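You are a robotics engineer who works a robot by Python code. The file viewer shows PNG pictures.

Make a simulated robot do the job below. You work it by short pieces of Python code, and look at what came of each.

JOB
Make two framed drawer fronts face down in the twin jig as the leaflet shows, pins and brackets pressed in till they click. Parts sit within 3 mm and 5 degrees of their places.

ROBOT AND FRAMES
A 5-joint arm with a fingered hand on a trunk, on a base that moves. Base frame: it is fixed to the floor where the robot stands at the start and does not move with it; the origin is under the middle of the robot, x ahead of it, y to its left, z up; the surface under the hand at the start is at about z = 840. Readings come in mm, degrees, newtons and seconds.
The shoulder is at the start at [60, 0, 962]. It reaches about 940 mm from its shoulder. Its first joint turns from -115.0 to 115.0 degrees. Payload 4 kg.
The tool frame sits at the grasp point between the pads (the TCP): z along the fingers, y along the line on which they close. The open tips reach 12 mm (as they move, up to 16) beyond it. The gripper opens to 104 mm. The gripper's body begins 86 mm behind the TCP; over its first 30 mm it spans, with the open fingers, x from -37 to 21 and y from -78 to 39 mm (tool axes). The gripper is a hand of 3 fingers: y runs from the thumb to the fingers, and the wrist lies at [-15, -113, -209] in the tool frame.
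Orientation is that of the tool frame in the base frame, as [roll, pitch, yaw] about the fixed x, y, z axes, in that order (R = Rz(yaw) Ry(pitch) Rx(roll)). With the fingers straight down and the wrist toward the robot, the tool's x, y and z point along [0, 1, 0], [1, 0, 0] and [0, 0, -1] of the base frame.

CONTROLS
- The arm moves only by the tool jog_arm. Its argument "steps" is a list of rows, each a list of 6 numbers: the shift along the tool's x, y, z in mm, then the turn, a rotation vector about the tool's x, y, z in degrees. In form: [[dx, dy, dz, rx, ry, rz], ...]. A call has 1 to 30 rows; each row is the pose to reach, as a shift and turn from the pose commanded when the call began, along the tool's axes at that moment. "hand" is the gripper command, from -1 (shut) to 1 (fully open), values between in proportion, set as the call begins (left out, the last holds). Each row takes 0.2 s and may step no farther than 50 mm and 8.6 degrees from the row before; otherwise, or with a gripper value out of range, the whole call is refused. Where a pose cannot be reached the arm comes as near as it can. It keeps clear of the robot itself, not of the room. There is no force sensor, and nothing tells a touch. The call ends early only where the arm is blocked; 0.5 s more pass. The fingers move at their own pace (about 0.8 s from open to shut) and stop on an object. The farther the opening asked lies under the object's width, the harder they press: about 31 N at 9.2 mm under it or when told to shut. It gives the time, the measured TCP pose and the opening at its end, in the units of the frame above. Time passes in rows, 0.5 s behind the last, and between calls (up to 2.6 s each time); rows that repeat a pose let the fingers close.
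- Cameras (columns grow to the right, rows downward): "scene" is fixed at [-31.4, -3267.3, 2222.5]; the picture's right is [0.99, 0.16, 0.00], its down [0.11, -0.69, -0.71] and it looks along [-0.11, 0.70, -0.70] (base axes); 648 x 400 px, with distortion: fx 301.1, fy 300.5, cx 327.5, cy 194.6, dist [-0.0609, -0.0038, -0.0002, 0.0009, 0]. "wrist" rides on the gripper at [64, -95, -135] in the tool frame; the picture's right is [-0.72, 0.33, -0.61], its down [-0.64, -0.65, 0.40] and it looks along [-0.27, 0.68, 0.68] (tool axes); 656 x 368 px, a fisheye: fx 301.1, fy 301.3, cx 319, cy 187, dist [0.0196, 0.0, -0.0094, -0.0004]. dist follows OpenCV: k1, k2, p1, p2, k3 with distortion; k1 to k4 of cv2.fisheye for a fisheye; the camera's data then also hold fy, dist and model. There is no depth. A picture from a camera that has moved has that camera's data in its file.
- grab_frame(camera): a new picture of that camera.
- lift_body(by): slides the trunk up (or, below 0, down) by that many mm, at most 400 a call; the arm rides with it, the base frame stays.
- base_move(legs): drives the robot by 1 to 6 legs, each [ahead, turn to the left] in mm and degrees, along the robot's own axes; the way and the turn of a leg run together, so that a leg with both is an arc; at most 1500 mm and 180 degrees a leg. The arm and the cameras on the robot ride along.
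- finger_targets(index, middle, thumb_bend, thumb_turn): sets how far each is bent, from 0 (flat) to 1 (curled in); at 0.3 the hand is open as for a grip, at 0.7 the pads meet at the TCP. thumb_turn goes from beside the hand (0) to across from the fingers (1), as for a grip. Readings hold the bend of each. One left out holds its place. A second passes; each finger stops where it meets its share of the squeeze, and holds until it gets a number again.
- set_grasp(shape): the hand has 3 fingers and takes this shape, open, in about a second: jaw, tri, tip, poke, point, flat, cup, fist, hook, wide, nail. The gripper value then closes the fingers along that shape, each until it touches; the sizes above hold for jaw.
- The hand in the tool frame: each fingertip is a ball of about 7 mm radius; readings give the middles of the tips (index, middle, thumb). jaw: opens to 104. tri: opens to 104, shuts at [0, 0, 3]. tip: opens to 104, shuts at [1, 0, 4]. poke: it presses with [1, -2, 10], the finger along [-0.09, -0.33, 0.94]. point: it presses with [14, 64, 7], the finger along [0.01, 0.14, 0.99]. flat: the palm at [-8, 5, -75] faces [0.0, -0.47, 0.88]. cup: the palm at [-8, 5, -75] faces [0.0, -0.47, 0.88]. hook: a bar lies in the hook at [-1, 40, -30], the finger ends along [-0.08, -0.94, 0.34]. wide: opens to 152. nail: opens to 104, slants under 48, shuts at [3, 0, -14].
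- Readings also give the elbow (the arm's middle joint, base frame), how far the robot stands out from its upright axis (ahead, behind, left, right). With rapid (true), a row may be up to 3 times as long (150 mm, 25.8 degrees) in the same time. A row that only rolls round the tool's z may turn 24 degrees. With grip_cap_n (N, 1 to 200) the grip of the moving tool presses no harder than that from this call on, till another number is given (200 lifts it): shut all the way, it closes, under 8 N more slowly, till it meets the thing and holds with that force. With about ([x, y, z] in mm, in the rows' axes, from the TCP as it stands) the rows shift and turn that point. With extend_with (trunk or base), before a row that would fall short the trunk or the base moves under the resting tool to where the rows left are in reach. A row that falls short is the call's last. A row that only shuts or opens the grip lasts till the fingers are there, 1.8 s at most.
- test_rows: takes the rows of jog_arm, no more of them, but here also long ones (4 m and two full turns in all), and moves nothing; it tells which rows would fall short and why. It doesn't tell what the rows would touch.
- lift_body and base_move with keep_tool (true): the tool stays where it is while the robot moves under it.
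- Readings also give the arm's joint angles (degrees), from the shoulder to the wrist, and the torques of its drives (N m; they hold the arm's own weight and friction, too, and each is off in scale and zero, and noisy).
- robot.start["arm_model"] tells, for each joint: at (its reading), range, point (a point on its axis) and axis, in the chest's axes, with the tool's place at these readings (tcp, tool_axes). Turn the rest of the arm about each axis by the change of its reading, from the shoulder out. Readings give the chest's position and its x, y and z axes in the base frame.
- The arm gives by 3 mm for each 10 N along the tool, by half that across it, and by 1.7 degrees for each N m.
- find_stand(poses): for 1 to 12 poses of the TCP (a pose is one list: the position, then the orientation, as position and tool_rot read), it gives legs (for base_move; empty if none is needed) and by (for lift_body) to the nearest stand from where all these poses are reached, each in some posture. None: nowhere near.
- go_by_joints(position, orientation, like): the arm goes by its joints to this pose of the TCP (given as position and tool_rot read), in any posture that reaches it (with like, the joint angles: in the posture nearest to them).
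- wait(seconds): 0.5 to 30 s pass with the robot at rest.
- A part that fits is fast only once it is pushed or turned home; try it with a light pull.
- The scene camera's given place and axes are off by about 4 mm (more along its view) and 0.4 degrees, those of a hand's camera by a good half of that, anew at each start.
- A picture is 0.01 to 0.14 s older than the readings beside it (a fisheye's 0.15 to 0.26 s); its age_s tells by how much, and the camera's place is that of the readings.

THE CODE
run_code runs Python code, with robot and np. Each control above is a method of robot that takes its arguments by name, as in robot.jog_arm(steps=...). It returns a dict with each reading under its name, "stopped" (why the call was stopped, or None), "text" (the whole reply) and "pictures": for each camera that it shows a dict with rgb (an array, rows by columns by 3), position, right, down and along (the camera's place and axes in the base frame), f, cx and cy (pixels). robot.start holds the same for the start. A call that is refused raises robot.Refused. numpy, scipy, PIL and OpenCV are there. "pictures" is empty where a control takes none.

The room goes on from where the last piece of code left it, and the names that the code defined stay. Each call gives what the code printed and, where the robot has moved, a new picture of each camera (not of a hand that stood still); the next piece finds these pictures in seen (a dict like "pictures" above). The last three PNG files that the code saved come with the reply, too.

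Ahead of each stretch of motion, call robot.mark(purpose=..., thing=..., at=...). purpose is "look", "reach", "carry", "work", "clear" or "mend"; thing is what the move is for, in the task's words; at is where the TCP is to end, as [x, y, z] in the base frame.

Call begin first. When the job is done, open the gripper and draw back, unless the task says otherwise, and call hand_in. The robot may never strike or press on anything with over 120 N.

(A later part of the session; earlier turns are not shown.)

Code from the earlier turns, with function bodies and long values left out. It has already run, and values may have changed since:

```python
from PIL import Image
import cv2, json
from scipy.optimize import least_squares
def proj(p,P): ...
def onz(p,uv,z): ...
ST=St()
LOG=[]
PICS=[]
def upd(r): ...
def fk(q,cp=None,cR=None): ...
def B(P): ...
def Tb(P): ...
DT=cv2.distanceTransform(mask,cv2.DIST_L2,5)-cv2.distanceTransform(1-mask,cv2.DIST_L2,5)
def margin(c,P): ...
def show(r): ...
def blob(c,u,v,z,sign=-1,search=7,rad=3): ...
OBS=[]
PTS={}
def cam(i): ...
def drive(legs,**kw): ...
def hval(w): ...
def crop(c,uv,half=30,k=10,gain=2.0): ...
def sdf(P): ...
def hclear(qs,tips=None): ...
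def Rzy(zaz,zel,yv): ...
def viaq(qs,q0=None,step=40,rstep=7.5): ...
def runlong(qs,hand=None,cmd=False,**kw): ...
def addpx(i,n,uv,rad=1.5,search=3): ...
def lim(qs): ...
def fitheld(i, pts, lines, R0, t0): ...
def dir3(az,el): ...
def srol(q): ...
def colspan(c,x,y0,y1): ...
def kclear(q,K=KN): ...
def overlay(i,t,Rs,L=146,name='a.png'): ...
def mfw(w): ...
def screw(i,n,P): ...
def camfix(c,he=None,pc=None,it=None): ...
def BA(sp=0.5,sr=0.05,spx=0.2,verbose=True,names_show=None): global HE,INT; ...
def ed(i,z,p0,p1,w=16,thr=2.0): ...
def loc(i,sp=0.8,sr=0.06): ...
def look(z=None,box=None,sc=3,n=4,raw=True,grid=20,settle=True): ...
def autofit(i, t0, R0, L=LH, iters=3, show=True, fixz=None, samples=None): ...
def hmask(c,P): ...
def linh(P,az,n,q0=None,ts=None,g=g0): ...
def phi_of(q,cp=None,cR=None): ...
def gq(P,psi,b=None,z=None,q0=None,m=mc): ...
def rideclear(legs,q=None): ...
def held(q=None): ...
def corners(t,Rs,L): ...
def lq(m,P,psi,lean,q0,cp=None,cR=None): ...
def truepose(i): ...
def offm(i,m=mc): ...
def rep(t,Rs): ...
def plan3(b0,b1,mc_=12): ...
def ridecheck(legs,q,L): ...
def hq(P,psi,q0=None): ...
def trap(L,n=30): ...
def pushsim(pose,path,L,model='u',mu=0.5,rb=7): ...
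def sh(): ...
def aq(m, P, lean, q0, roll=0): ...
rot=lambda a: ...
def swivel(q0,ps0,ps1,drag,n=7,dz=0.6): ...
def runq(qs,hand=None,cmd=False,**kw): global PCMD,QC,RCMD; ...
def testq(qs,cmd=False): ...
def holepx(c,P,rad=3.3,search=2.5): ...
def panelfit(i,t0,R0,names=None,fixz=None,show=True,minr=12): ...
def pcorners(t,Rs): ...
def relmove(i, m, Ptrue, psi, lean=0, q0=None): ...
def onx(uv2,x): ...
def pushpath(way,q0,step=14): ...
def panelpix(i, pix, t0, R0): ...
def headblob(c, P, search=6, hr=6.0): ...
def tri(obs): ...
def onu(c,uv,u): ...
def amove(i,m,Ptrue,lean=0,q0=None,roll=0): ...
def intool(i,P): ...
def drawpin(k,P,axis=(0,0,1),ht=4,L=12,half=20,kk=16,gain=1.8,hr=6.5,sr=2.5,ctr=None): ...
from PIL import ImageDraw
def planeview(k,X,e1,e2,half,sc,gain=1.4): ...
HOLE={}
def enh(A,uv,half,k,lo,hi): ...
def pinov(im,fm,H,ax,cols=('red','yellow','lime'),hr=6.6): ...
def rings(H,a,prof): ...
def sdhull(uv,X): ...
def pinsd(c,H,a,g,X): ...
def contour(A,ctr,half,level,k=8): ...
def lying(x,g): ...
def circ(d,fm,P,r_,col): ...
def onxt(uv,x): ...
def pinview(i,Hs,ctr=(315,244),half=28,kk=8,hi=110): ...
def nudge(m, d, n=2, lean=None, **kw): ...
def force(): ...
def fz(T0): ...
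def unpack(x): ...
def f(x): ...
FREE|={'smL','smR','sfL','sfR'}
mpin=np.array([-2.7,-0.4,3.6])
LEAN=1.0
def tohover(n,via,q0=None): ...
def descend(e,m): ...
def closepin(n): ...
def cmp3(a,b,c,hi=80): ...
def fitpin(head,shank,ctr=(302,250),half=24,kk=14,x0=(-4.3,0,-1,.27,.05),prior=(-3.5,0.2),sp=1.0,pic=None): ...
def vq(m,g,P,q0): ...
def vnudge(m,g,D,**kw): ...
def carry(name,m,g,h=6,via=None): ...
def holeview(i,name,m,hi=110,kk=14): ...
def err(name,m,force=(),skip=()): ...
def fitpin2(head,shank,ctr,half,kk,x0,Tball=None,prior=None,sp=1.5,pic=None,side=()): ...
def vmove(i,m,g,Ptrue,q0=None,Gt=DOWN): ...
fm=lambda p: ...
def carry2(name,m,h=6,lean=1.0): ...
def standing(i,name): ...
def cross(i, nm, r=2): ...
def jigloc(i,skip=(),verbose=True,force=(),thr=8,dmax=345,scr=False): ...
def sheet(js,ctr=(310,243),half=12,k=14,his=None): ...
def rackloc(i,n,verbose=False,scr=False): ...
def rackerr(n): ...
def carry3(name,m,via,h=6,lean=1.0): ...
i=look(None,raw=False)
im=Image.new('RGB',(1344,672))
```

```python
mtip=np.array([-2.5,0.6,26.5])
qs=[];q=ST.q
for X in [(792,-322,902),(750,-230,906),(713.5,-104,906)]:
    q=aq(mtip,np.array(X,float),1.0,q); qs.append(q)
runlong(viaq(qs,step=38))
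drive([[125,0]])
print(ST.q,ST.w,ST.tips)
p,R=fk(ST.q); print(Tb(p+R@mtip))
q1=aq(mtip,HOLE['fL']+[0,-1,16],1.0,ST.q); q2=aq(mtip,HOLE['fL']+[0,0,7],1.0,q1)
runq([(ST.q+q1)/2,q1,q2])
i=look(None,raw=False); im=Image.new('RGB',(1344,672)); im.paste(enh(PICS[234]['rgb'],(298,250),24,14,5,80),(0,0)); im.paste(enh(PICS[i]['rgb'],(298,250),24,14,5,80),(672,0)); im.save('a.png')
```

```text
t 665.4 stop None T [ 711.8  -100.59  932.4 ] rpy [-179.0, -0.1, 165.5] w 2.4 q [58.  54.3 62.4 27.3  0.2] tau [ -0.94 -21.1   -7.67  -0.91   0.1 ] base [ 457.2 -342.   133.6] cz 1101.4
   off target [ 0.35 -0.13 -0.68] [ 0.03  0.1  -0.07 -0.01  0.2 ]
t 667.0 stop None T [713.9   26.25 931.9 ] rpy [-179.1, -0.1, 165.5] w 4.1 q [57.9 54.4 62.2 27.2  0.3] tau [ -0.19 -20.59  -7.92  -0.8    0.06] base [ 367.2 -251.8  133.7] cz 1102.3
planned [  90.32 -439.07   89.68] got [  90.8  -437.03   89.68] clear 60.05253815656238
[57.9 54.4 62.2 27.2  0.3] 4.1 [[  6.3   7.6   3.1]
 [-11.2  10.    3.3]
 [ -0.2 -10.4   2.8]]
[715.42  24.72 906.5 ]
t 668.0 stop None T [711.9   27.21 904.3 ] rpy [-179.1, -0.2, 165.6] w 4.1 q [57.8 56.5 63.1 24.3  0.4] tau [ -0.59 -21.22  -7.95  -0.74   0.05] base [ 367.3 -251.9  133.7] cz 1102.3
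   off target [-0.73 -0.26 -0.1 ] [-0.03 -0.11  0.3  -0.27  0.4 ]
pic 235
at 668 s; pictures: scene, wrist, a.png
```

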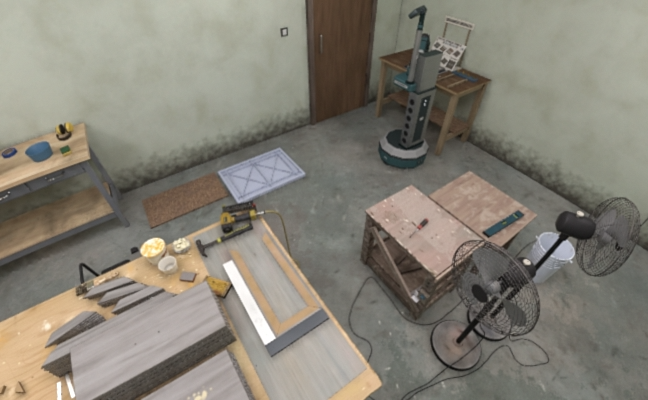

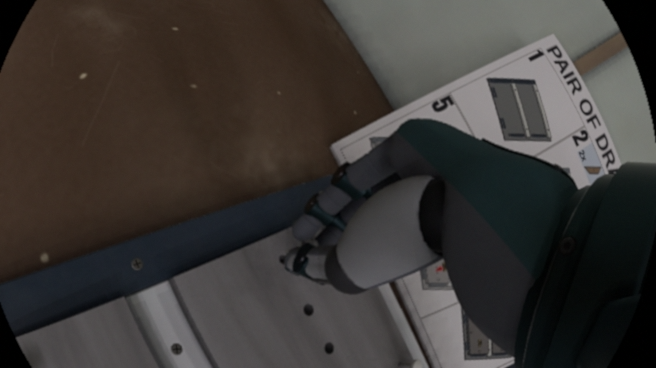

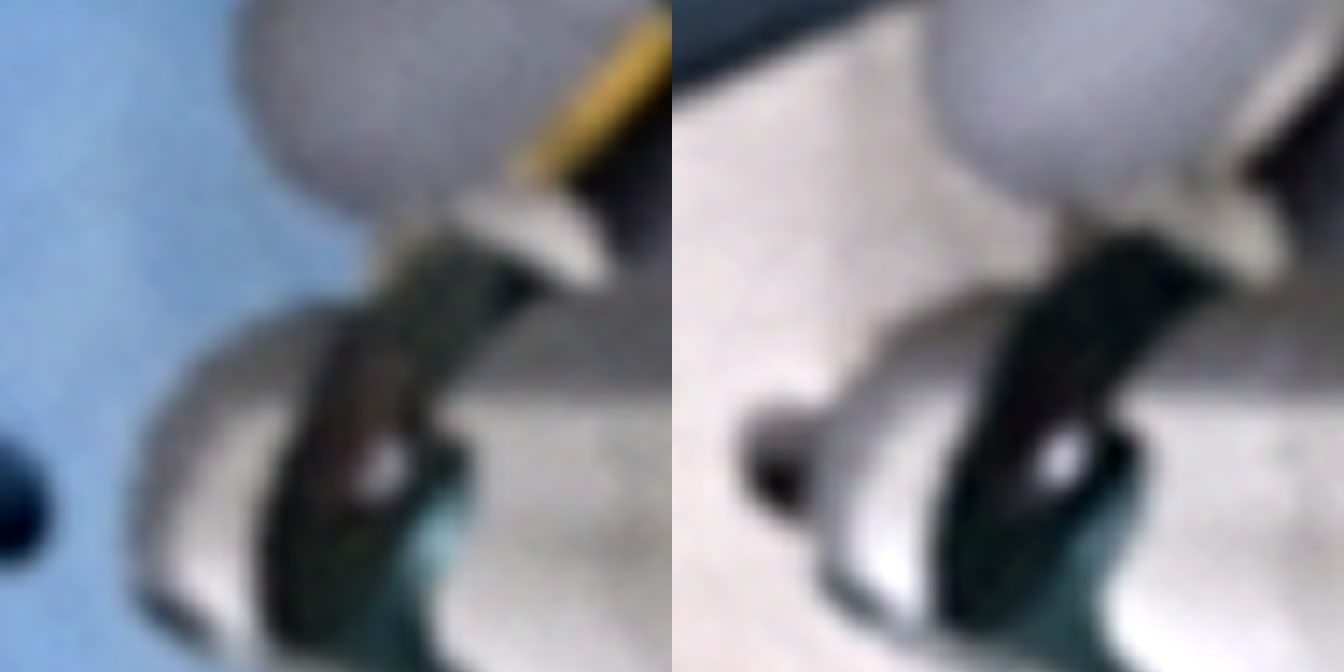

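```python
X=onz(cam(235),[137,264],861.3)[0]; PTS['hsbL']=X; print(Tb(X))
ob=[(cam(j),cross(j,'hsbL',3)) for j in (186,187,189,191,212,214,215,216,217,223,224,225,226,227)]
X,res=tri(ob); print(Tb(X),res); PTS['hsbL']=X
def jigloc(i,skip=(),verbose=True,force=(),thr=8,dmax=345,scr=False):
    for it in range(2):
        c=cam(i); OBS[:]=[o for o in OBS if not(o[0]==i)]; out={}
        for n in sorted(FREE):
            P=HOLE[n]
            if n in skip or (margin(c,B(P)[None])[0]<3 and n not in force): continue
            if np.linalg.norm(B(P)-c['position'])>dmax: continue
            b=blob(c,P[0],P[1],P[2],-1,4 if it==0 else 2,4 if n[1]=='b' else 3)
            if b is not None and b[2]>thr and np.isfinite(b[0]).all(): OBS.append((i,'h'+n,b[0],None)); out[n]=(b[1]-P[:2]).round(2).tolist()
        for s in ('snL','sbL'):
            if s in force: uv=cross(i,'h'+s); OBS.append((i,'h'+s,uv,None)); out[s]=uv.round(1).tolist()
        loc(i,2,.15)
    if verbose: print(out)
    return out
FL=('fb1','fb2','smL','sbL')
jigloc(235,skip=('fL',),force=FL); p,R=truepose(235); print(Tb(p+R@mtip)-HOLE['fL']); holeview(235,'fL',mtip,hi=80)
```

```text
[625.87  58.28 861.3 ]
[626.03  59.63 857.7 ] [np.float64(3.1), np.float64(2.8), np.float64(2.5), np.float64(3.4), np.float64(2.3), np.float64(2.5), np.float64(2.4), np.float64(2.6), np.float64(2.0), np.float64(1.1), np.float64(1.3), np.float64(1.5), np.float64(1.5), np.float64(0.7)]
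loc [ 0.53 -0.24  1.33 -0.01  0.26  0.06] res 1.22 4
loc [ 0.52 -0.24  1.32 -0.01  0.25  0.06] res 1.22 4
{'fb1': [0.04, 0.07], 'fb2': [0.13, -0.19], 'smL': [-0.56, 0.49], 'sbL': [136.6, 263.5]}
[-0.72  0.72  8.79]
at 668 s; pictures: a.png
```

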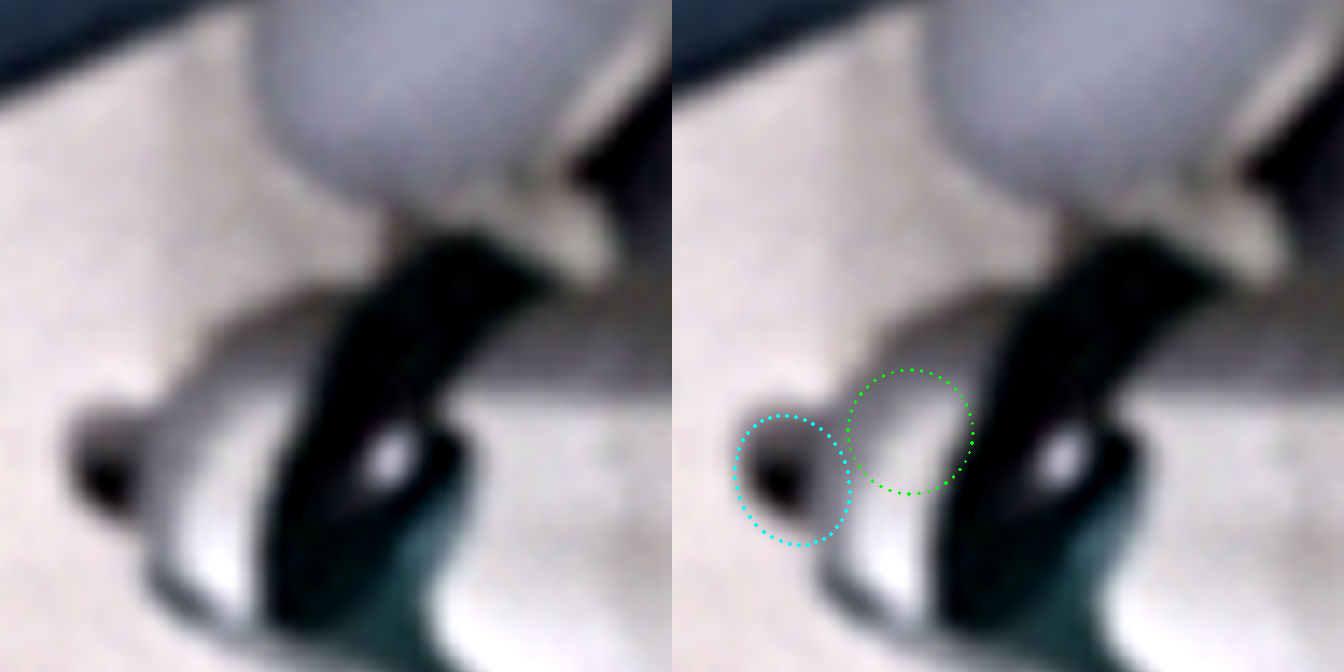

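```python
jigloc(235,skip=('fL',),force=('fb1','fb2','smL')); p,R=truepose(235); print(Tb(p+R@mtip)-HOLE['fL'])
js=[186,189,212,216,223,226,227,235]; PTS['hsbL']=B([626,58,861.3])
im=Image.new('RGB',(1344,672)); ctrs=[]
for k,j in enumerate(js):
    uv=proj(cam(j),PTS['hsbL']); ctrs.append(uv); t=enh(PICS[j]['rgb'],tuple(uv),7,24,5,70); ImageDraw.Draw(t).ellipse([165,165,171,171],fill='red'); im.paste(t,(336*(k%4),336*(k//4)))
im.save('a.png')
```

```text
loc [ 0.88 -0.23 -0.64 -0.01  0.02  0.15] res 0.14 3
loc [ 0.88 -0.22 -0.64 -0.01  0.02  0.15] res 0.13 3
{'fb1': [-0.11, -0.04], 'fb2': [0.1, -0.07], 'smL': [0.02, 0.06]}
[0.05 0.2  7.18]
at 668 s; pictures: a.png
```

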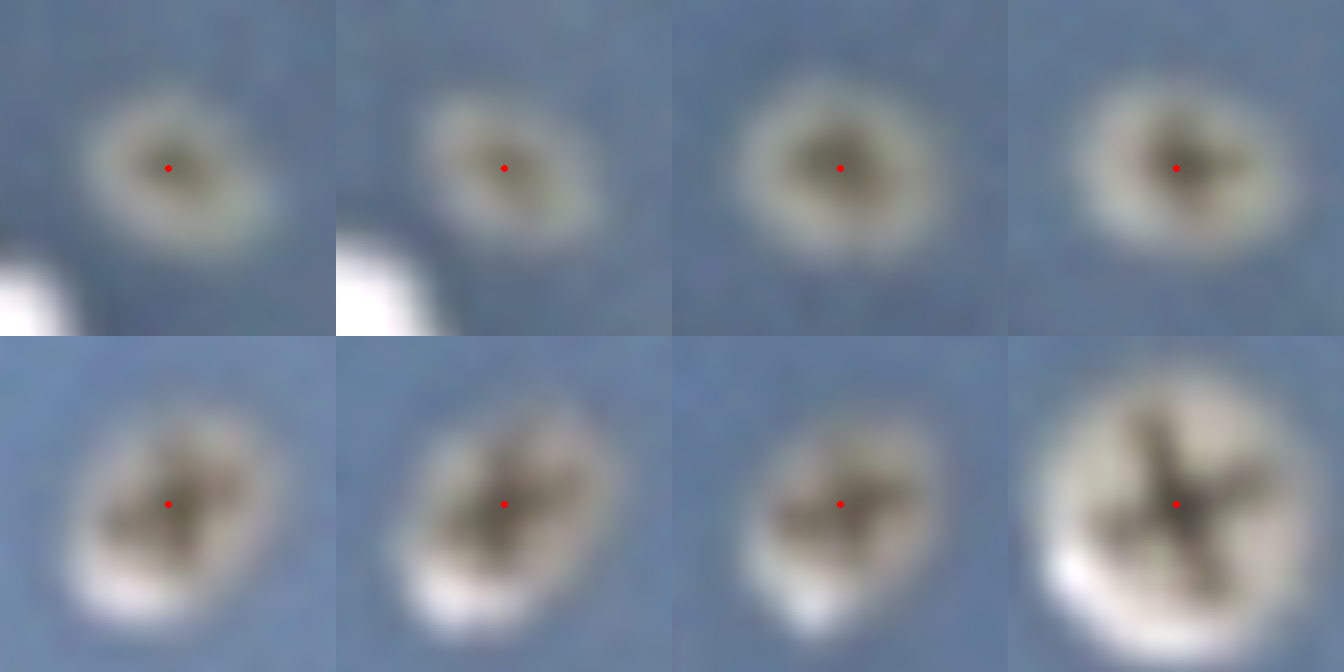

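```python
mtip=np.array([-2.3,1.1,26.5])
nudge(mtip,[[-.3,-.5,-2.8],[-.3,-.5,-5.7]],lean=1.0)
i,e=err('fL',mtip,skip=('fL',),force=FL); holeview(i,'fL',mtip,hi=80)
```

```text
t 669.1 stop None T [711.58  25.43 897.4 ] rpy [-179.1, -0.2, 165.5] w 4.1 q [57.9 56.9 63.4 23.6  0.3] tau [ -0.14 -20.99  -7.77  -0.89   0.02] base [ 367.3 -251.9  133.7] cz 1102.3
   off target [-0.2  -0.67 -0.85] [ 0.05 -0.11  0.39 -0.36  0.3 ]
pic 236
loc [ 1.07  0.12  0.44 -0.    0.07  0.04] res 0.24 4
loc [ 1.04  0.1   0.44 -0.    0.07  0.05] res 0.26 4
{'fb1': [-0.02, 0.03], 'fb2': [0.1, -0.08], 'smL': [-0.1, 0.09], 'sbL': [137.3, 259.6]}
err [ 0.02 -0.39  1.53] tips [  6.    8.9   3.  -11.2  10.    3.3  -0.2 -10.4   2.8] 4.1
at 670 s; pictures: scene, wrist, a.png
```

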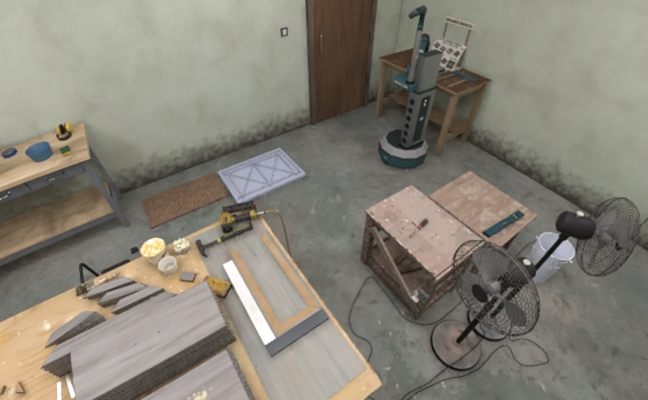

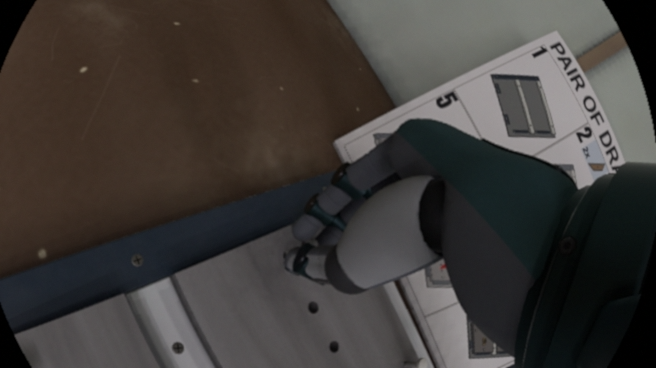

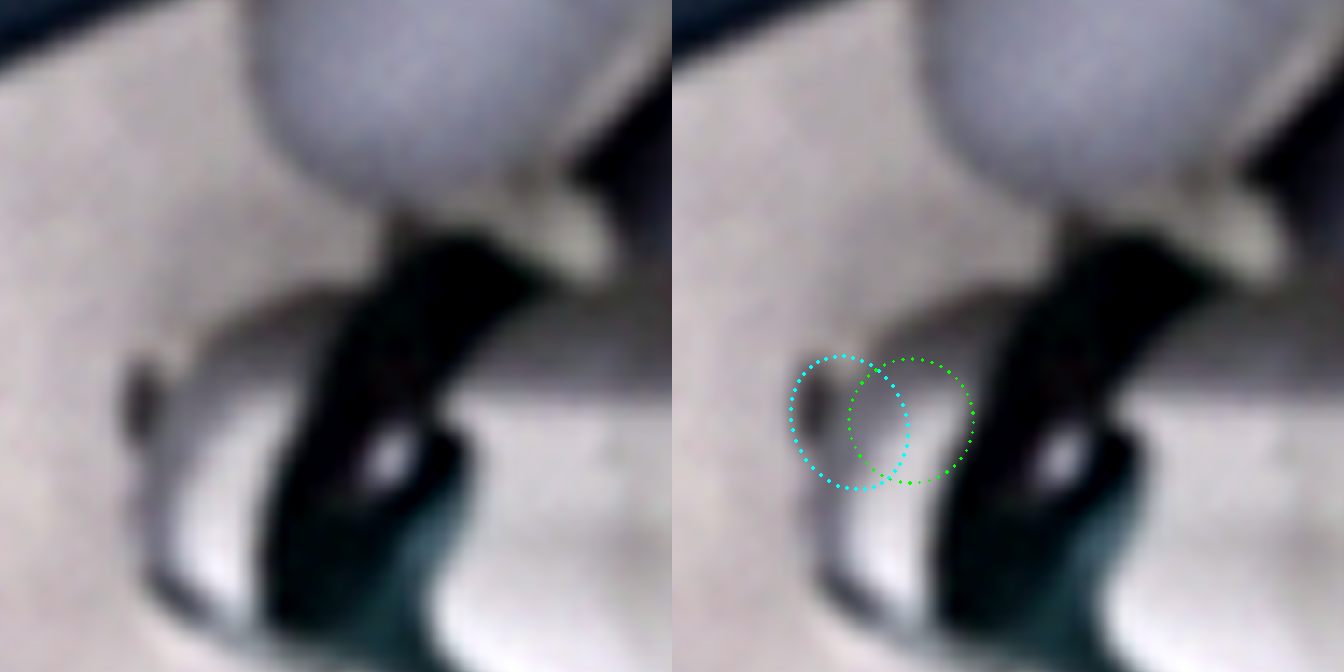

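```python
mtip=np.array([-0.4,1.5,26.3]); FREE.discard('fL'); T0=ST.tau.copy()
nudge(mtip,[[.6,-1.4,-.6],[.6,-1.4,-2.5],[.6,-1.4,-4.8]],lean=1.0)
i,e=err('fL',mtip,force=FL); holeview(i,'fL',mtip,hi=80); print(fz(T0))
```

```text
t 670.5 stop None T [712.66  24.11 893.  ] rpy [-179.1, -0.1, 165.5] w 4.1 q [58.  57.2 63.5 23.1  0.2] tau [ -0.43 -20.32  -7.81  -0.85   0.03] base [ 367.3 -251.9  133.7] cz 1102.3
   off target [ 0.03 -0.34  0.26] [ 0.04 -0.19  0.37 -0.37  0.2 ]
pic 237
loc [ 1.67  0.74 -0.19 -0.02  0.07  0.12] res 0.25 4
loc [ 1.68  0.76 -0.16 -0.03  0.08  0.11] res 0.25 4
{'fb1': [0.05, -0.07], 'fb2': [0.04, -0.01], 'smL': [-0.08, 0.13], 'sbL': [136.0, 256.1]}
err [ 0.02  0.   -3.39] tips [  6.    8.9   3.  -11.2  10.    3.3  -0.2 -10.4   2.8] 4.1
[0.2 0.2 0.1]
at 671 s; pictures: scene, wrist, a.png
```

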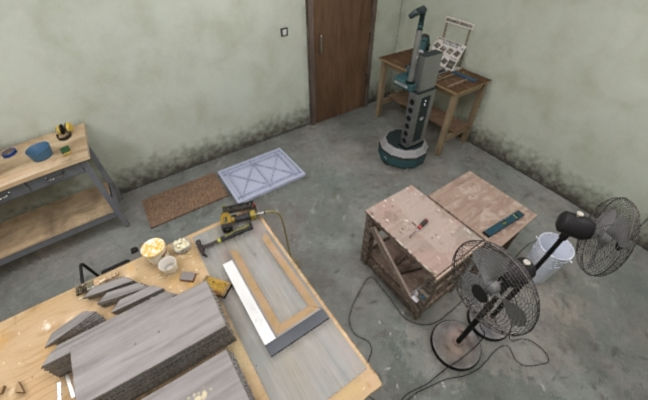

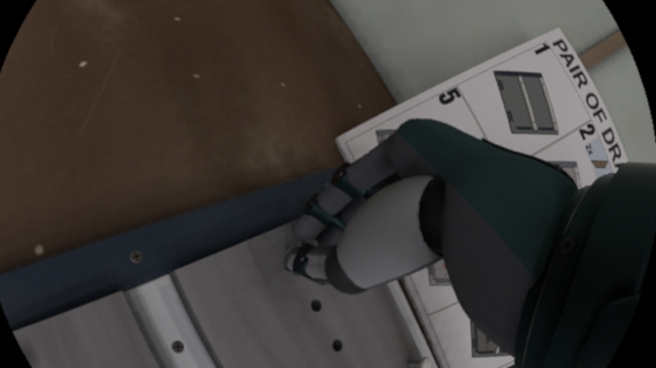

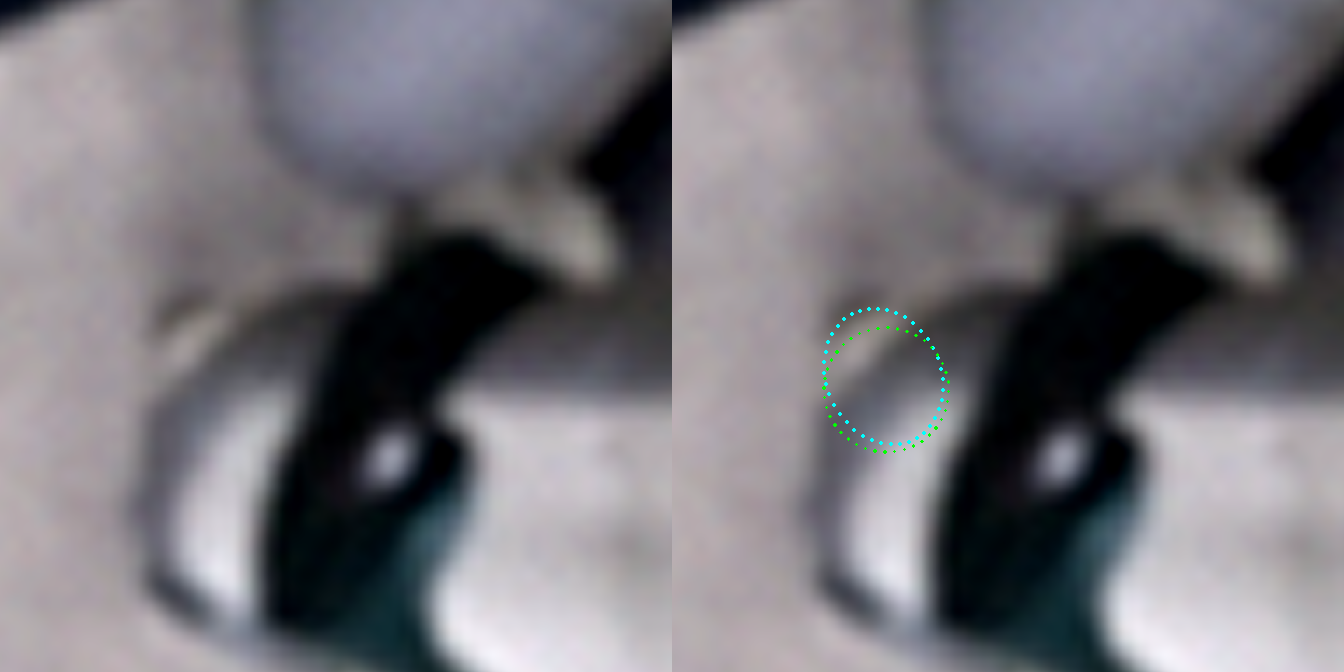

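```python
nudge(mtip,[[-.4,0.8,-2.2],[-.8,1.5,-4.4]],lean=1.0)
i,e=err('fL',mtip,force=FL); holeview(i,'fL',mtip,hi=80); print(fz(T0))
```

```text
t 671.8 stop None T [711.82  24.09 891.  ] rpy [-179.1, -0.2, 165.5] w 4.2 q [57.9 57.5 63.7 22.6  0.3] tau [ -0.73 -19.74  -6.46  -0.5    0.05] base [ 367.3 -251.9  133.7] cz 1102.3
   off target [-1.45 -1.93  0.39] [ 0.07 -0.31  0.62 -0.5   0.3 ]
pic 238
loc [-0.32  0.01  0.23 -0.01  0.1   0.12] res 0.15 4
loc [-0.32  0.01  0.2  -0.01  0.09  0.12] res 0.15 4
{'fb1': [-0.05, -0.01], 'fb2': [0.11, -0.08], 'smL': [-0.04, 0.09], 'sbL': [139.2, 255.5]}
err [-1.12  1.04 -7.37] tips [  6.    8.9   3.  -11.2  10.    3.3   1.6  -9.8   3.1] 4.1
[0.7 0.3 1.8]
at 672 s; pictures: scene, wrist, a.png
```

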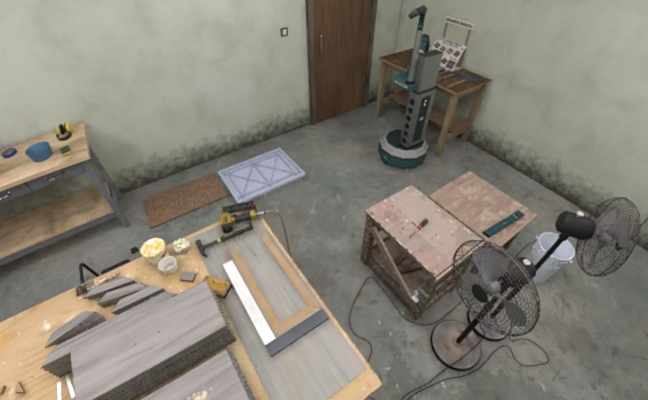

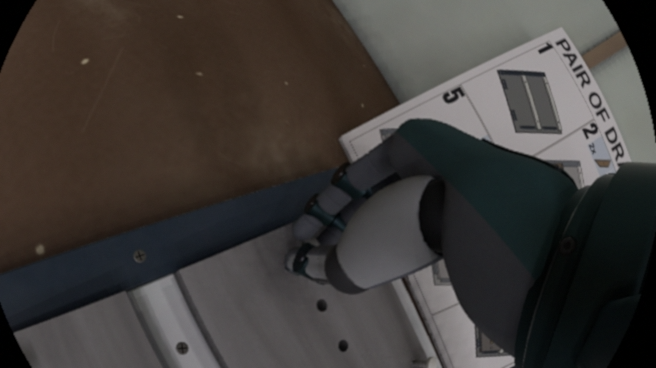

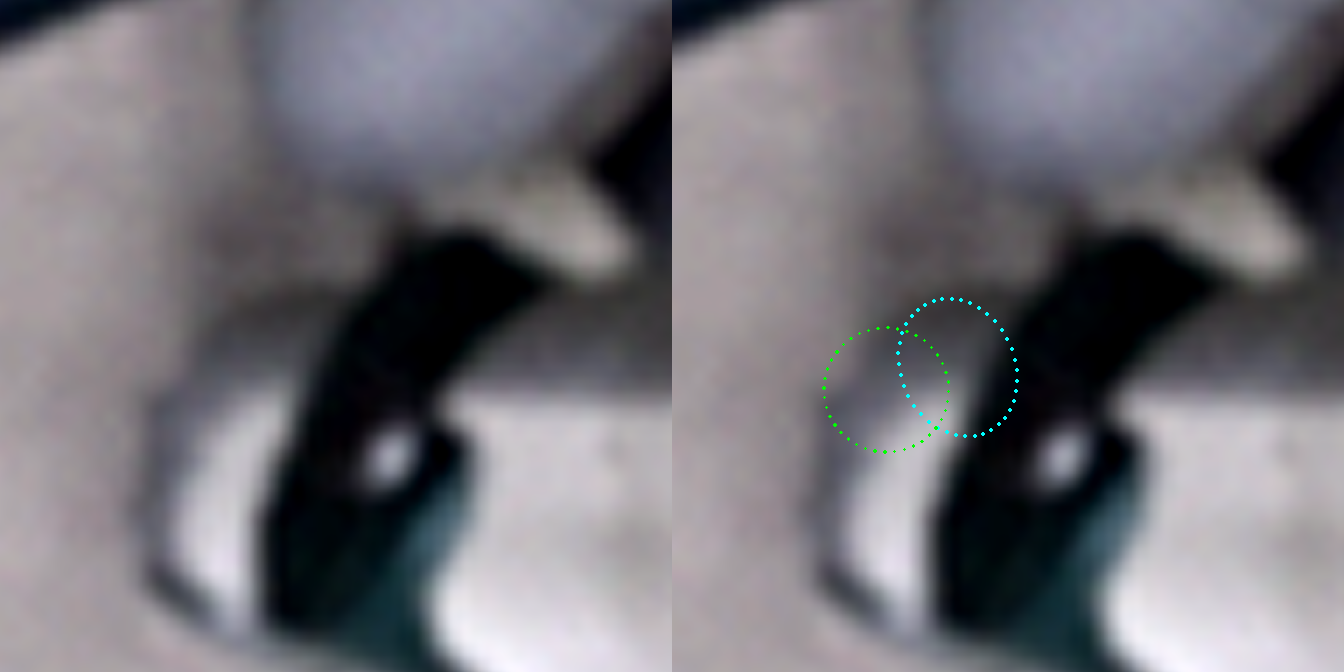

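```python
robot.mark(purpose='clear',thing='pin',at=[float(x) for x in B(HOLE['fL']+[0,0,65])])
nudge(mtip,[[0,0,0],[0,0,0],[0,0,4],[0,0,18],[0,0,46]],lean=1.0,hand=hval(22))
i=look(None,raw=False); jigloc(i,force=FL)
standing(i,'fL').save('a.png')
for j in range(152,166): 
    p,R=truepose(j); print(j,Tb(p).round(1),'lean %.1f'%np.degrees(np.arcsin(-R[2,1])),PICS[j]['tips'].ravel(),PICS[j]['q'])
```

```text
t 673.7 stop None T [711.04  24.01 935.8 ] rpy [-179.2, -0.1, 165.5] w 20.8 q [58.  53.6 63.3 27.   0.2] tau [ -0.5  -20.22  -8.25  -0.73   0.05] base [ 367.3 -251.9  133.7] cz 1102.3
   off target [-0.26 -2.51 -0.88] [ 0.17 -0.36  0.85 -0.58  0.2 ]
pic 239
loc [1.07 0.72 0.92 0.01 0.03 0.06] res 0.21 4
loc [1.07 0.72 0.98 0.01 0.04 0.05] res 0.22 4
{'fb1': [-0.0, 0.02], 'fb2': [0.04, -0.09], 'smL': [0.02, 0.15], 'sbL': [132.6, 268.1]}
152 [ 714.  -231.7  892.5] lean 1.2 [  6.    6.9   4.1 -11.1   9.5   4.6   0.2 -12.4   2.4] [67.4 47.5 82.7 13.8  0. ]
153 [ 714.4 -233.1  885.7] lean 1.3 [  5.7  18.1   3.8 -11.4  18.1   4.   -0.3 -19.3   2.2] [67.6 48.1 82.8 13.2 -0.1]
154 [ 715.9 -233.1  891.7] lean 1.1 [  6.1  -1.6   1.3 -10.8  -0.8   2.4  -0.9   7.8  -2.4] [67.6 47.7 82.5 13.8 -0.1]
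155 [ 716.2 -233.8  910.3] lean 1.2 [  1.3   0.5   3.6  -8.7  -4.2 -47.2   6.3  -2.7 -41. ] [67.6 45.8 82.4 15.8 -0.1]
156 [ 713.5 -235.5  899.2] lean -18.9 [  2.    1.1   3.   -8.7  -4.2 -47.2   6.3  -2.7 -41. ] [ 67.7  43.4 100.  -19.2  -0.1]
157 [ 714.3 -237.9  888.5] lean -19.4 [  2.4   0.7   2.9  -8.7  -4.2 -47.2   6.3  -2.7 -41. ] [ 67.9  44.9  99.9 -21.1  -0.1]
158 [ 713.4 -237.7  886.8] lean -19.7 [  1.5   0.8   2.7  -8.7  -4.2 -47.2   6.3  -2.7 -41. ] [ 67.9  45.2 100.  -21.8   0.2]
159 [ 712.7 -238.1  882.2] lean -20.0 [  1.5   0.8   2.7  -8.7  -4.2 -47.2   6.3  -2.7 -41. ] [ 67.9  45.8 100.1 -22.9   0.2]
160 [ 712.9 -238.1  881. ] lean -20.6 [  2.1  -0.1   3.1  -8.7  -4.2 -47.2   6.3  -2.7 -41. ] [ 67.9  46.2 100.2 -23.8   0.4]
161 [ 712.5 -240.3  904.9] lean -19.1 [  3.   -1.7   1.6  -8.7  -4.2 -47.2   6.3  -2.7 -41. ] [ 68.   42.3 100.9 -19.3   0. ]
162 [ 823.5 -536.6  882.7] lean 1.2 [  6.   17.1   4.1 -10.8  16.5   2.   -0.3 -17.9   2.9] [93.4 57.6 64.9 21.7 -0.1]
163 [ 825.6 -538.9  872.2] lean 1.2 [  6.   17.1   4.1 -10.8  16.5   2.   -0.3 -17.9   2.9] [93.6 58.9 64.2 21.1 -0.2]
164 [ 825.5 -537.4  871.9] lean 1.2 [  6.   17.1   4.1 -10.8  16.5   2.   -0.3 -17.9   2.9] [93.5 59.  64.  21.1 -0.1]
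165 [ 824.9 -537.1  872.5] lean 1.1 [  6.8   6.6   4.1 -11.   11.1   3.9  -0.3 -10.7   3.4] [93.5 58.8 64.3 21.  -0.1]
at 674 s; pictures: scene, wrist, a.png
```

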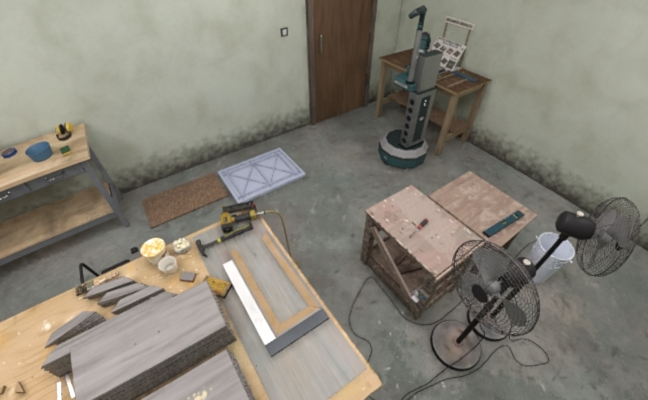

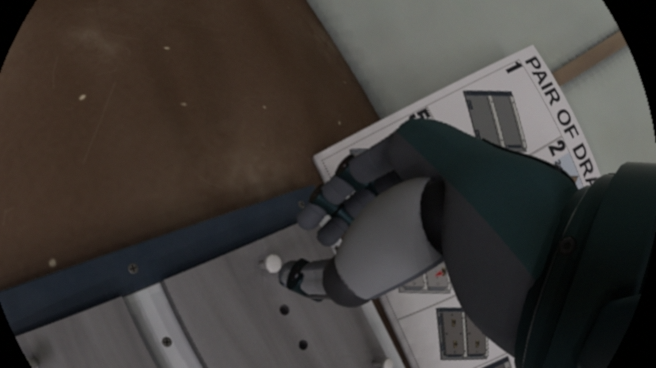

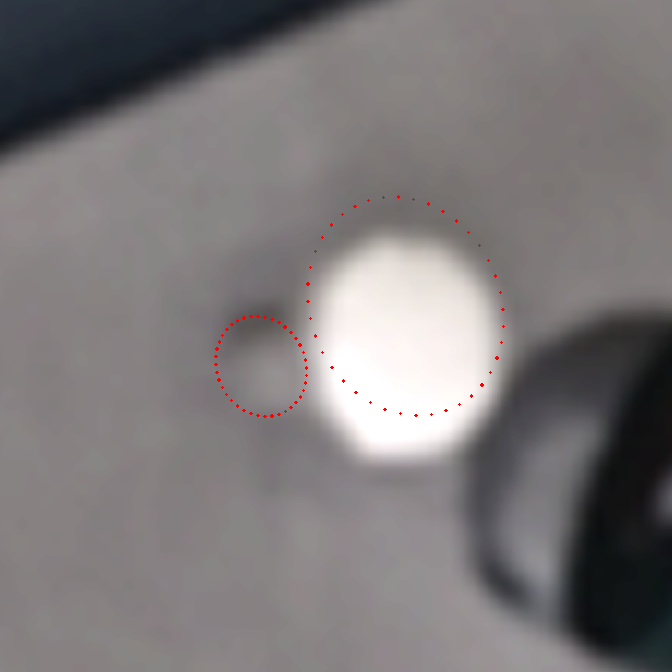

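```python
VIEWS={'nN':[186,187,188,189,191],'nF':[212,214,215,216,217],'nL':[205,212,214,216,217],'fN':[217,223,224,226,227],'fF':[227],'fL':[239]}
def headfit(name,js,x0=(0,0,18.5),show=None,prior=(18.3,.8)):
    P=HOLE[name]; pts=[]
    def model(x):
        Hh=P+np.array(x); a=(P-[0,0,1.5])-Hh; a/=np.linalg.norm(a); return B(Hh),B(a)
    for j in js:
        c=cam(j); b=headblob(c,P+x0,7,6.5); uv=b[0]; A=PICS[j]['rgb'].mean(2).astype(np.float32)
        G=cv2.GaussianBlur(A,(0,0),.6); E=[]
        for th in np.radians(np.arange(0,360,12)):
            rr=np.arange(3,22,.25); xs=uv[0]+rr*np.cos(th); ys=uv[1]+rr*np.sin(th)
            pr=cv2.remap(G,xs[None].astype(np.float32),ys[None].astype(np.float32),cv2.INTER_LINEAR)[0]; g=-np.gradient(pr); k=g.argmax()
            if g[k]>1.6 and DT[int(np.clip(ys[k],0,367)),int(np.clip(xs[k],0,655))]>=0: E.append([xs[k],ys[k]])
        pts.append(np.array(E))
    def f(x):
        Hh,a=model(x)
        return np.concatenate([sdhull(proj(cam(j),rings(Hh,a,[(6.65,0.3),(6.65,1.2)])),E)/.5 for j,E in zip(js,pts)]+[[(np.linalg.norm(np.array(x)+[0,0,1.5])-1.5-prior[0])/prior[1]]])
    r=least_squares(f,x0,loss='cauchy',f_scale=1.); Hh,a=model(r.x)
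    j=js[-1]; im,fm=crop(cam(j),proj(cam(j),Hh),18,9,1.6); d=ImageDraw.Draw(im)
    for x in fm(proj(cam(j),rings(Hh,a,[(6.65,0.3)]))): d.ellipse([x[0]-1,x[1]-1,x[0]+1,x[1]+1],fill='red')
    return r.x,im
HEAD={}; im=Image.new('RGB',(324*3,648))
for k,(n,js) in enumerate(VIEWS.items()):
    x,t=headfit(n,js); HEAD[n]=x; print(n,x); im.paste(t,(324*(k%3),324*(k//3)))
im.save('a.png')
```

```text
nN [ 2.03  2.49 15.92]
nF [ 0.82 -1.79 15.87]
nL [-4.9   2.38 18.17]
fN [ 2.05 -1.15 16.13]
fF [ 0.79 -2.1  15.04]
fL [ 1.2  -2.68 15.61]
at 674 s; pictures: a.png
```

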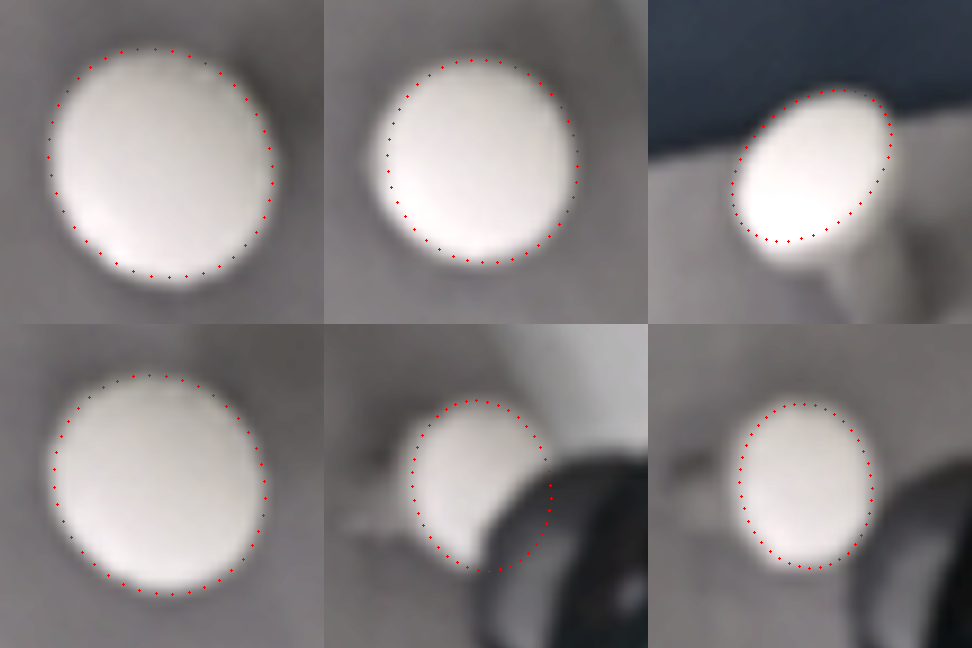

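```python
mp=np.array([2,1,3.])
for n in ('fL','fF','fN','nF','nL','nN','nR'):
    for ln in (-19,-15):
        try: print(n,ln,aq(mp,HOLE[n]+[0,0,-10],ln,ST.q),aq(mp,HOLE[n]+[0,0,45],ln,ST.q))
        except AssertionError as ex: print(n,ln,'no',ex)
# finger readings in the nail / tip shapes from the log
seenS=set()
for k,L in enumerate(LOG):
    t=np.array(L['fingertips'])
    if t[1,2]<-10 or abs(t[0,0]-6)>3:
        key=tuple((t/6).round().ravel())
        if key not in seenS: seenS.add(key); print(k,L['time'] if 'time' in L else '',t.ravel(),L['gripper_width'])
print(LOG[-1].keys())
```

```text
fL -19 [ 58.13  55.48  82.62 -14.11   0.  ] [58.13 49.25 83.99 -9.25  0.  ]
fL -15 [58.13 55.69 79.64 -7.34  0.  ] [58.13 49.71 80.7  -2.43  0.  ]
fF -19 [ 69.1   54.1   85.57 -15.69   0.  ] [ 69.1   47.77  86.93 -10.71   0.  ]
fF -15 [69.1  54.23 82.71 -8.95  0.  ] [69.1  48.15 83.76 -3.92  0.  ]
fN -19 [ 65.61  43.25 109.78 -29.04   0.  ] [ 65.61  35.71 111.09 -22.81   0.  ]
fN -15 [ 65.61  42.7  107.61 -22.32   0.  ] [ 65.61  35.47 108.6  -16.08   0.  ]
nF -19 [ 62.88  38.28 121.9  -36.19   0.  ] [ 62.88  29.7  123.29 -29.     0.  ]
nF -15 [ 62.88  37.35 119.97 -29.34   0.  ] [ 62.88  29.13 121.02 -22.16   0.  ]
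nL -19 [ 49.31  40.72 115.86 -32.58   0.  ] [ 49.31  32.7  117.2  -25.91   0.  ]
nL -15 [ 49.31  39.99 113.81 -25.82   0.  ] [ 49.31  32.3  114.83 -19.14   0.  ]
nN -19 [ 56.95  32.11 139.46 -47.58   0.  ] [ 56.95  21.02 141.12 -38.15   0.  ]
nN -15 [ 56.95  30.39 137.84 -40.25   0.  ] [ 56.95  19.81 139.07 -30.9    0.  ]
nR -19 [ 74.06  31.7  140.86 -48.57   0.  ] [ 74.06  20.34 142.55 -38.9    0.  ]
nR -15 [ 74.06  29.9  139.27 -41.18   0.  ] [ 74.06  19.06 140.52 -31.59   0.  ]
5  [ -0.3  57.9   2.2  -9.2  -3.4 -45.7   0.7 -58.8   2.5] 98.0
7  [  0.6  37.4   3.7  -9.2  -4.  -46.1   0.7 -38.2   2.8] 62.3
9  [  0.1  32.1   4.   -9.2  -4.  -46.1   0.9 -32.3   2.6] 48.4
12  [  0.2  25.8   4.1  -9.2  -4.  -46.1  -0.9 -27.1   2.8] 37.6
13  [  0.8  18.    2.   -9.   -3.2 -57.6   1.2 -18.8   2.3] 25.0
14  [  0.8  18.    2.   -9.   -2.  -58.3  -0.5 -19.1   3.3] 24.8
15  [  0.8  17.1   3.8  -9.   -2.  -58.3  -0.5 -19.1   3.3] 24.8
16  [  1.3   5.6   3.9  -9.   -2.  -58.3  -1.2  -4.3   3. ] 0.0
17  [  0.6  42.2   4.3  -9.4  -3.7 -48.6  -0.2 -42.7   2.1] 68.6
19  [  1.1  30.7 -14.8  -8.8  -3.8 -47.6   1.  -30.4 -15.2] 45.3
26  [  9.5  70.6  -2.7 -11.2  94.   -8.8  -0.5 -60.6   0.7] 114.9
27  [  5.3  81.9 -14.  -11.8  83.2 -12.2  -0.3 -83.1 -14.3] 150.5
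30  [ 11.6  93.7 -23.  -10.6 104.5 -17.7  54.1  49.  -45.7] 96.1
31  [ 10.8  95.7 -25.1 -11.9 105.8 -20.6  40.2  56.3 -47. ] 96.1
38  [  1.2  60.1   2.1  -9.2  -3.4 -43.8  10.5 -51.3   3.4] 99.9
39  [  0.1  24.8   3.6  -8.8  -4.2 -47.4   0.5 -25.8   2. ] 38.3
41  [  2.    2.7   2.9  -9.1  -4.1 -52.7   0.  -16.2   2.5] 7.8
42  [  2.    2.7   2.9  -8.1  -2.9 -59.3   0.  -16.2   2.5] 7.8
43  [  2.1   3.    4.4  -8.   -2.2 -59.    0.  -16.2   2.5] 6.5
44  [  1.3   2.1   3.4  -7.7  -4.  -49.9  -0.1 -17.2   2.7] 0.4
46  [  2.2   2.7   3.8  -8.3  -2.5 -58.3   0.3 -16.1   3.1] 0.0
47  [ -0.4  29.6   3.6  -9.   -4.4 -48.2  -0.3 -30.2   3.3] 46.8
69  [ -0.1  58.3   2.3  -9.1  -3.  -46.3   0.2 -58.9   0.9] 97.1
70  [  0.8  30.1 -13.7  -8.8  -3.8 -47.6   1.  -30.8 -13.9] 48.3
74  [  2.5  22.4 -14.4  -9.6  -4.4 -51.7   0.2 -25.  -16.1] 33.1
75  [  2.5  22.5 -14.1  -9.1  -3.2 -55.5   1.  -24.  -14. ] 32.0
76  [  2.3  22.3 -13.4 -10.4  -3.  -56.8   1.  -24.  -14. ] 31.3
92  [  1.9  21.8 -14.2  -9.4  -4.  -49.3   1.1 -25.3 -15.7] 33.1
94  [  1.9  21.8 -14.2  -8.1  -4.3 -53.5   2.9 -25.  -14.6] 31.3
98  [  1.   31.6 -12.7  -9.6  -3.8 -46.8   0.2 -30.8 -14.9] 47.8
133  [  1.9  21.4 -13.2  -8.5  -3.  -50.7   1.  -24.9 -15.6] 31.9
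134  [  1.9  21.4 -13.2  -8.3  -3.5 -54.8   2.3 -24.8 -15.3] 31.4
145  [ -0.4  54.4   4.   -8.9  -4.2 -47.1  -0.9 -58.3   0.7] 94.0
147  [  1.   57.7   1.8  -8.9  -4.2 -47.1  -0.9 -58.3   0.7] 98.2
151  [  1.5  20.8 -14.8  -9.6  -2.3 -50.9   1.4 -25.2 -14.9] 32.3
152  [  1.5  20.8 -14.8  -9.   -3.1 -53.9   2.1 -25.5 -14.2] 30.4
163  [  2.1  21.7 -13.7  -8.4  -4.9 -51.    2.6 -25.1 -15.1] 31.8
178  [  0.6  30.  -13.6  -9.2  -4.4 -47.3   1.6 -30.4 -15.6] 46.2
188  [  6.   83.  -14.9 -10.5  82.7 -13.   -0.4 -83.9 -15.2] 151.7
192  [  0.1  59.    2.2  -9.   -2.1 -42.9   1.1 -60.5   0. ] 103.8
195  [  0.3  58.1   2.2  -9.1  -3.7 -46.7   1.9 -55.1   0.8] 86.9
197  [ -4.1  61.3  -0.3  -9.1  -3.7 -46.7 -11.3 -54.8   1.6] 91.3
198  [ -2.9  58.4   2.4  -9.1  -3.7 -46.7  -9.8 -56.8   1. ] 92.5
199  [  1.5  56.    4.   -9.1  -3.7 -46.7   1.1 -59.5   2.3] 100.0
201  [ -0.2  58.3   1.9  -9.1  -3.7 -46.7  15.1 -60.2   0.9] 97.6
207  [  1.2  49.3   4.9  -9.1  -3.7 -46.7   2.4 -55.6   1.9] 85.9
208  [  0.4  48.2   5.3  -9.1  -3.7 -46.7   1.7 -58.4   1.2] 89.5
233  [  2.   51.8   4.1  -9.1  -4.4 -46.2  -1.2 -55.2   2.9] 95.0
234  [ -0.2  18.8   3.6  -9.1  -4.9 -47.3  -0.2 -20.1   2.7] 23.5
238  [  1.1   9.9   3.8  -9.5  -3.9 -55.8  -0.3 -13.5   2.5] 10.4
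239  [  1.1   9.9   3.8  -9.2  -3.6 -57.6  -0.1 -13.2   1.5] 10.6
240  [  1.3   8.4   3.   -9.2  -3.6 -57.6   0.1 -11.8   2.7] 10.1
242  [  0.7   8.2   4.   -7.7  -4.4 -55.1   0.7 -10.9   1.5] 6.4
247  [  1.8   4.1   4.5  -8.4  -1.5 -57.8  -0.5  -5.9   2.9] 0.0
249  [  1.8   2.8   3.8  -8.2  -2.6 -56.2  -3.7  -4.5   1.5] 0.0
285  [  2.7   4.8   3.4  -8.8  -4.  -41.2  10.3   2.1 -38.7] 0.0
286  [  1.3   0.5   3.6  -8.7  -4.2 -47.2   6.3  -2.7 -41. ] 0.0
287  [  2.    1.1   3.   -8.7  -4.2 -47.2   6.3  -2.7 -41. ] 0.0
dict_keys(['stopped', 'clock', 'position', 'tool_rot', 'gripper_width', 'shape', 'bend', 'fingertips', 'joint angles', 'joint torques', 'elbow', 'trunk travel left (down, up)', 'robot x, y, heading', 'stands out', 'chest position', 'chest axes'])
at 674 s; pictures: none, as the robot has not moved
```

```python
X,res=tri([(cam(186),np.array([523.5,11])),(cam(235),np.array([554.,35.5])),(cam(199),np.array([592.5,134])),(cam(205),np.array([581.5,137.5]))]); print(Tb(X),res)
X,res=tri([(cam(186),np.array([361,77.])),(cam(235),np.array([331.,147])),(cam(223),np.array([237,48.]))]); print(Tb(X),res)
robot.mark(purpose='reach',thing='pin',at=[float(x) for x in B(HOLE['fL']+[0,0,33])])
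r=upd(robot.set_grasp(shape='poke')); show(r); print(ST.tips)
```

```text
[1004.37  100.53 1108.06] [np.float64(1.2), np.float64(0.8), np.float64(0.7), np.float64(1.0)]
[849.09 105.7  844.86] [np.float64(1.2), np.float64(0.5), np.float64(1.7)]
t 675.8 stop None T [710.9   23.87 935.3 ] rpy [-179.1, -0.1, 165.5] w 0.0 q [58.  53.6 63.3 27.   0.2] tau [ -0.61 -20.53  -8.05  -0.72   0.04] base [ 367.3 -251.9  133.7] cz 1102.3
[[  1.9   4.5   4.2]
 [ -8.9  -2.7 -41.6]
 [ 10.6   0.7 -38.4]]
at 676 s; pictures: scene, wrist
```

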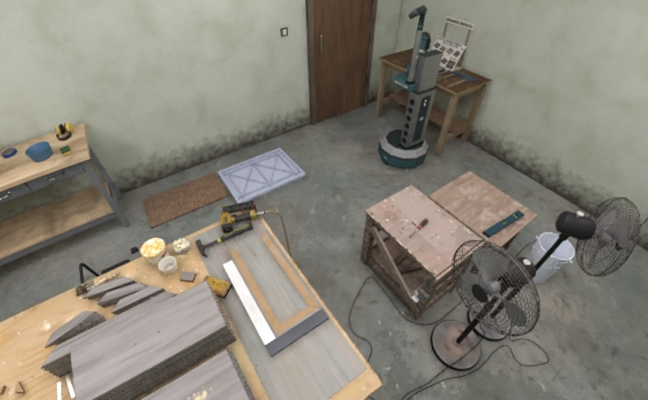

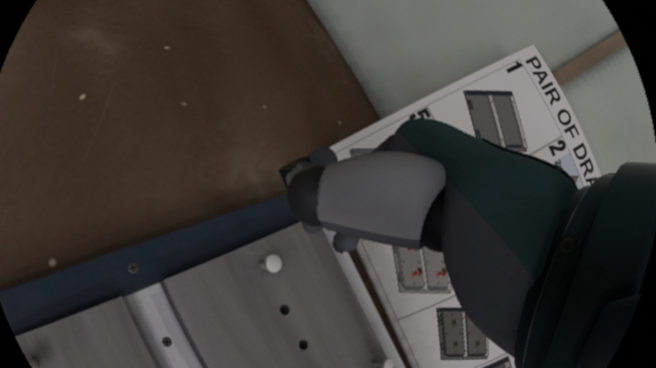

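```python
LP=-19
def phover(name,via=(),h=9):
    P=HOLE[name]+HEAD[name]+[0,0,6.75+h]; m=ST.tips[0].copy() if abs(ST.tips[0][1])<3 else np.array([1.6,.6,3.4])
    robot.mark(purpose='reach',thing='pin',at=[float(x) for x in B(P)])
    qs=[];q=ST.q
    for X in list(via)+[P]:
        q=aq(m,np.array(X,float),LP,q); qs.append(q)
    runlong(viaq(qs,step=38))
def perr(name,force=(),skip=()):
    i=look(None,raw=False,n=3); jigloc(i,force=force,skip=skip); p,R=truepose(i); e=Tb(p+R@ST.tips[0])-HOLE[name]
    print('ball',e,'head',HEAD.get(name),'tip',ST.tips[0],'lean %.1f'%np.degrees(np.arcsin(-R[2,1]))); return i,e
phover('fL')
i,e=perr('fL',force=('fb1','fb2','smL','sbL'))
```

```text
t 677.1 stop None T [715.11  21.75 904.3 ] rpy [161.2, 0.2, 165.6] w 0.0 q [ 58.2  50.6  83.8 -10.3  -0.2] tau [ -0.76 -18.73  -7.23  -0.98   0.08] base [ 367.3 -251.9  133.7] cz 1102.3
   off target [-0.98  1.15  0.39] [-0.13 -0.05 -0.05  0.21 -0.2 ]
pic 240
loc [-0.29  0.87  0.4  -0.02 -0.1   0.01] res 1.24 4
loc [-0.16  0.45  0.62  0.03 -0.01  0.01] res 0.51 3
{'fb1': [-0.14, -0.08], 'fb2': [0.38, 0.33], 'sbL': [119.2, 266.4]}
ball [-0.26 -0.04 31.85] head [ 1.2  -2.68 15.61] tip [ 2.5 -0.7  3. ] lean -18.9
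at 678 s; pictures: scene, wrist
```

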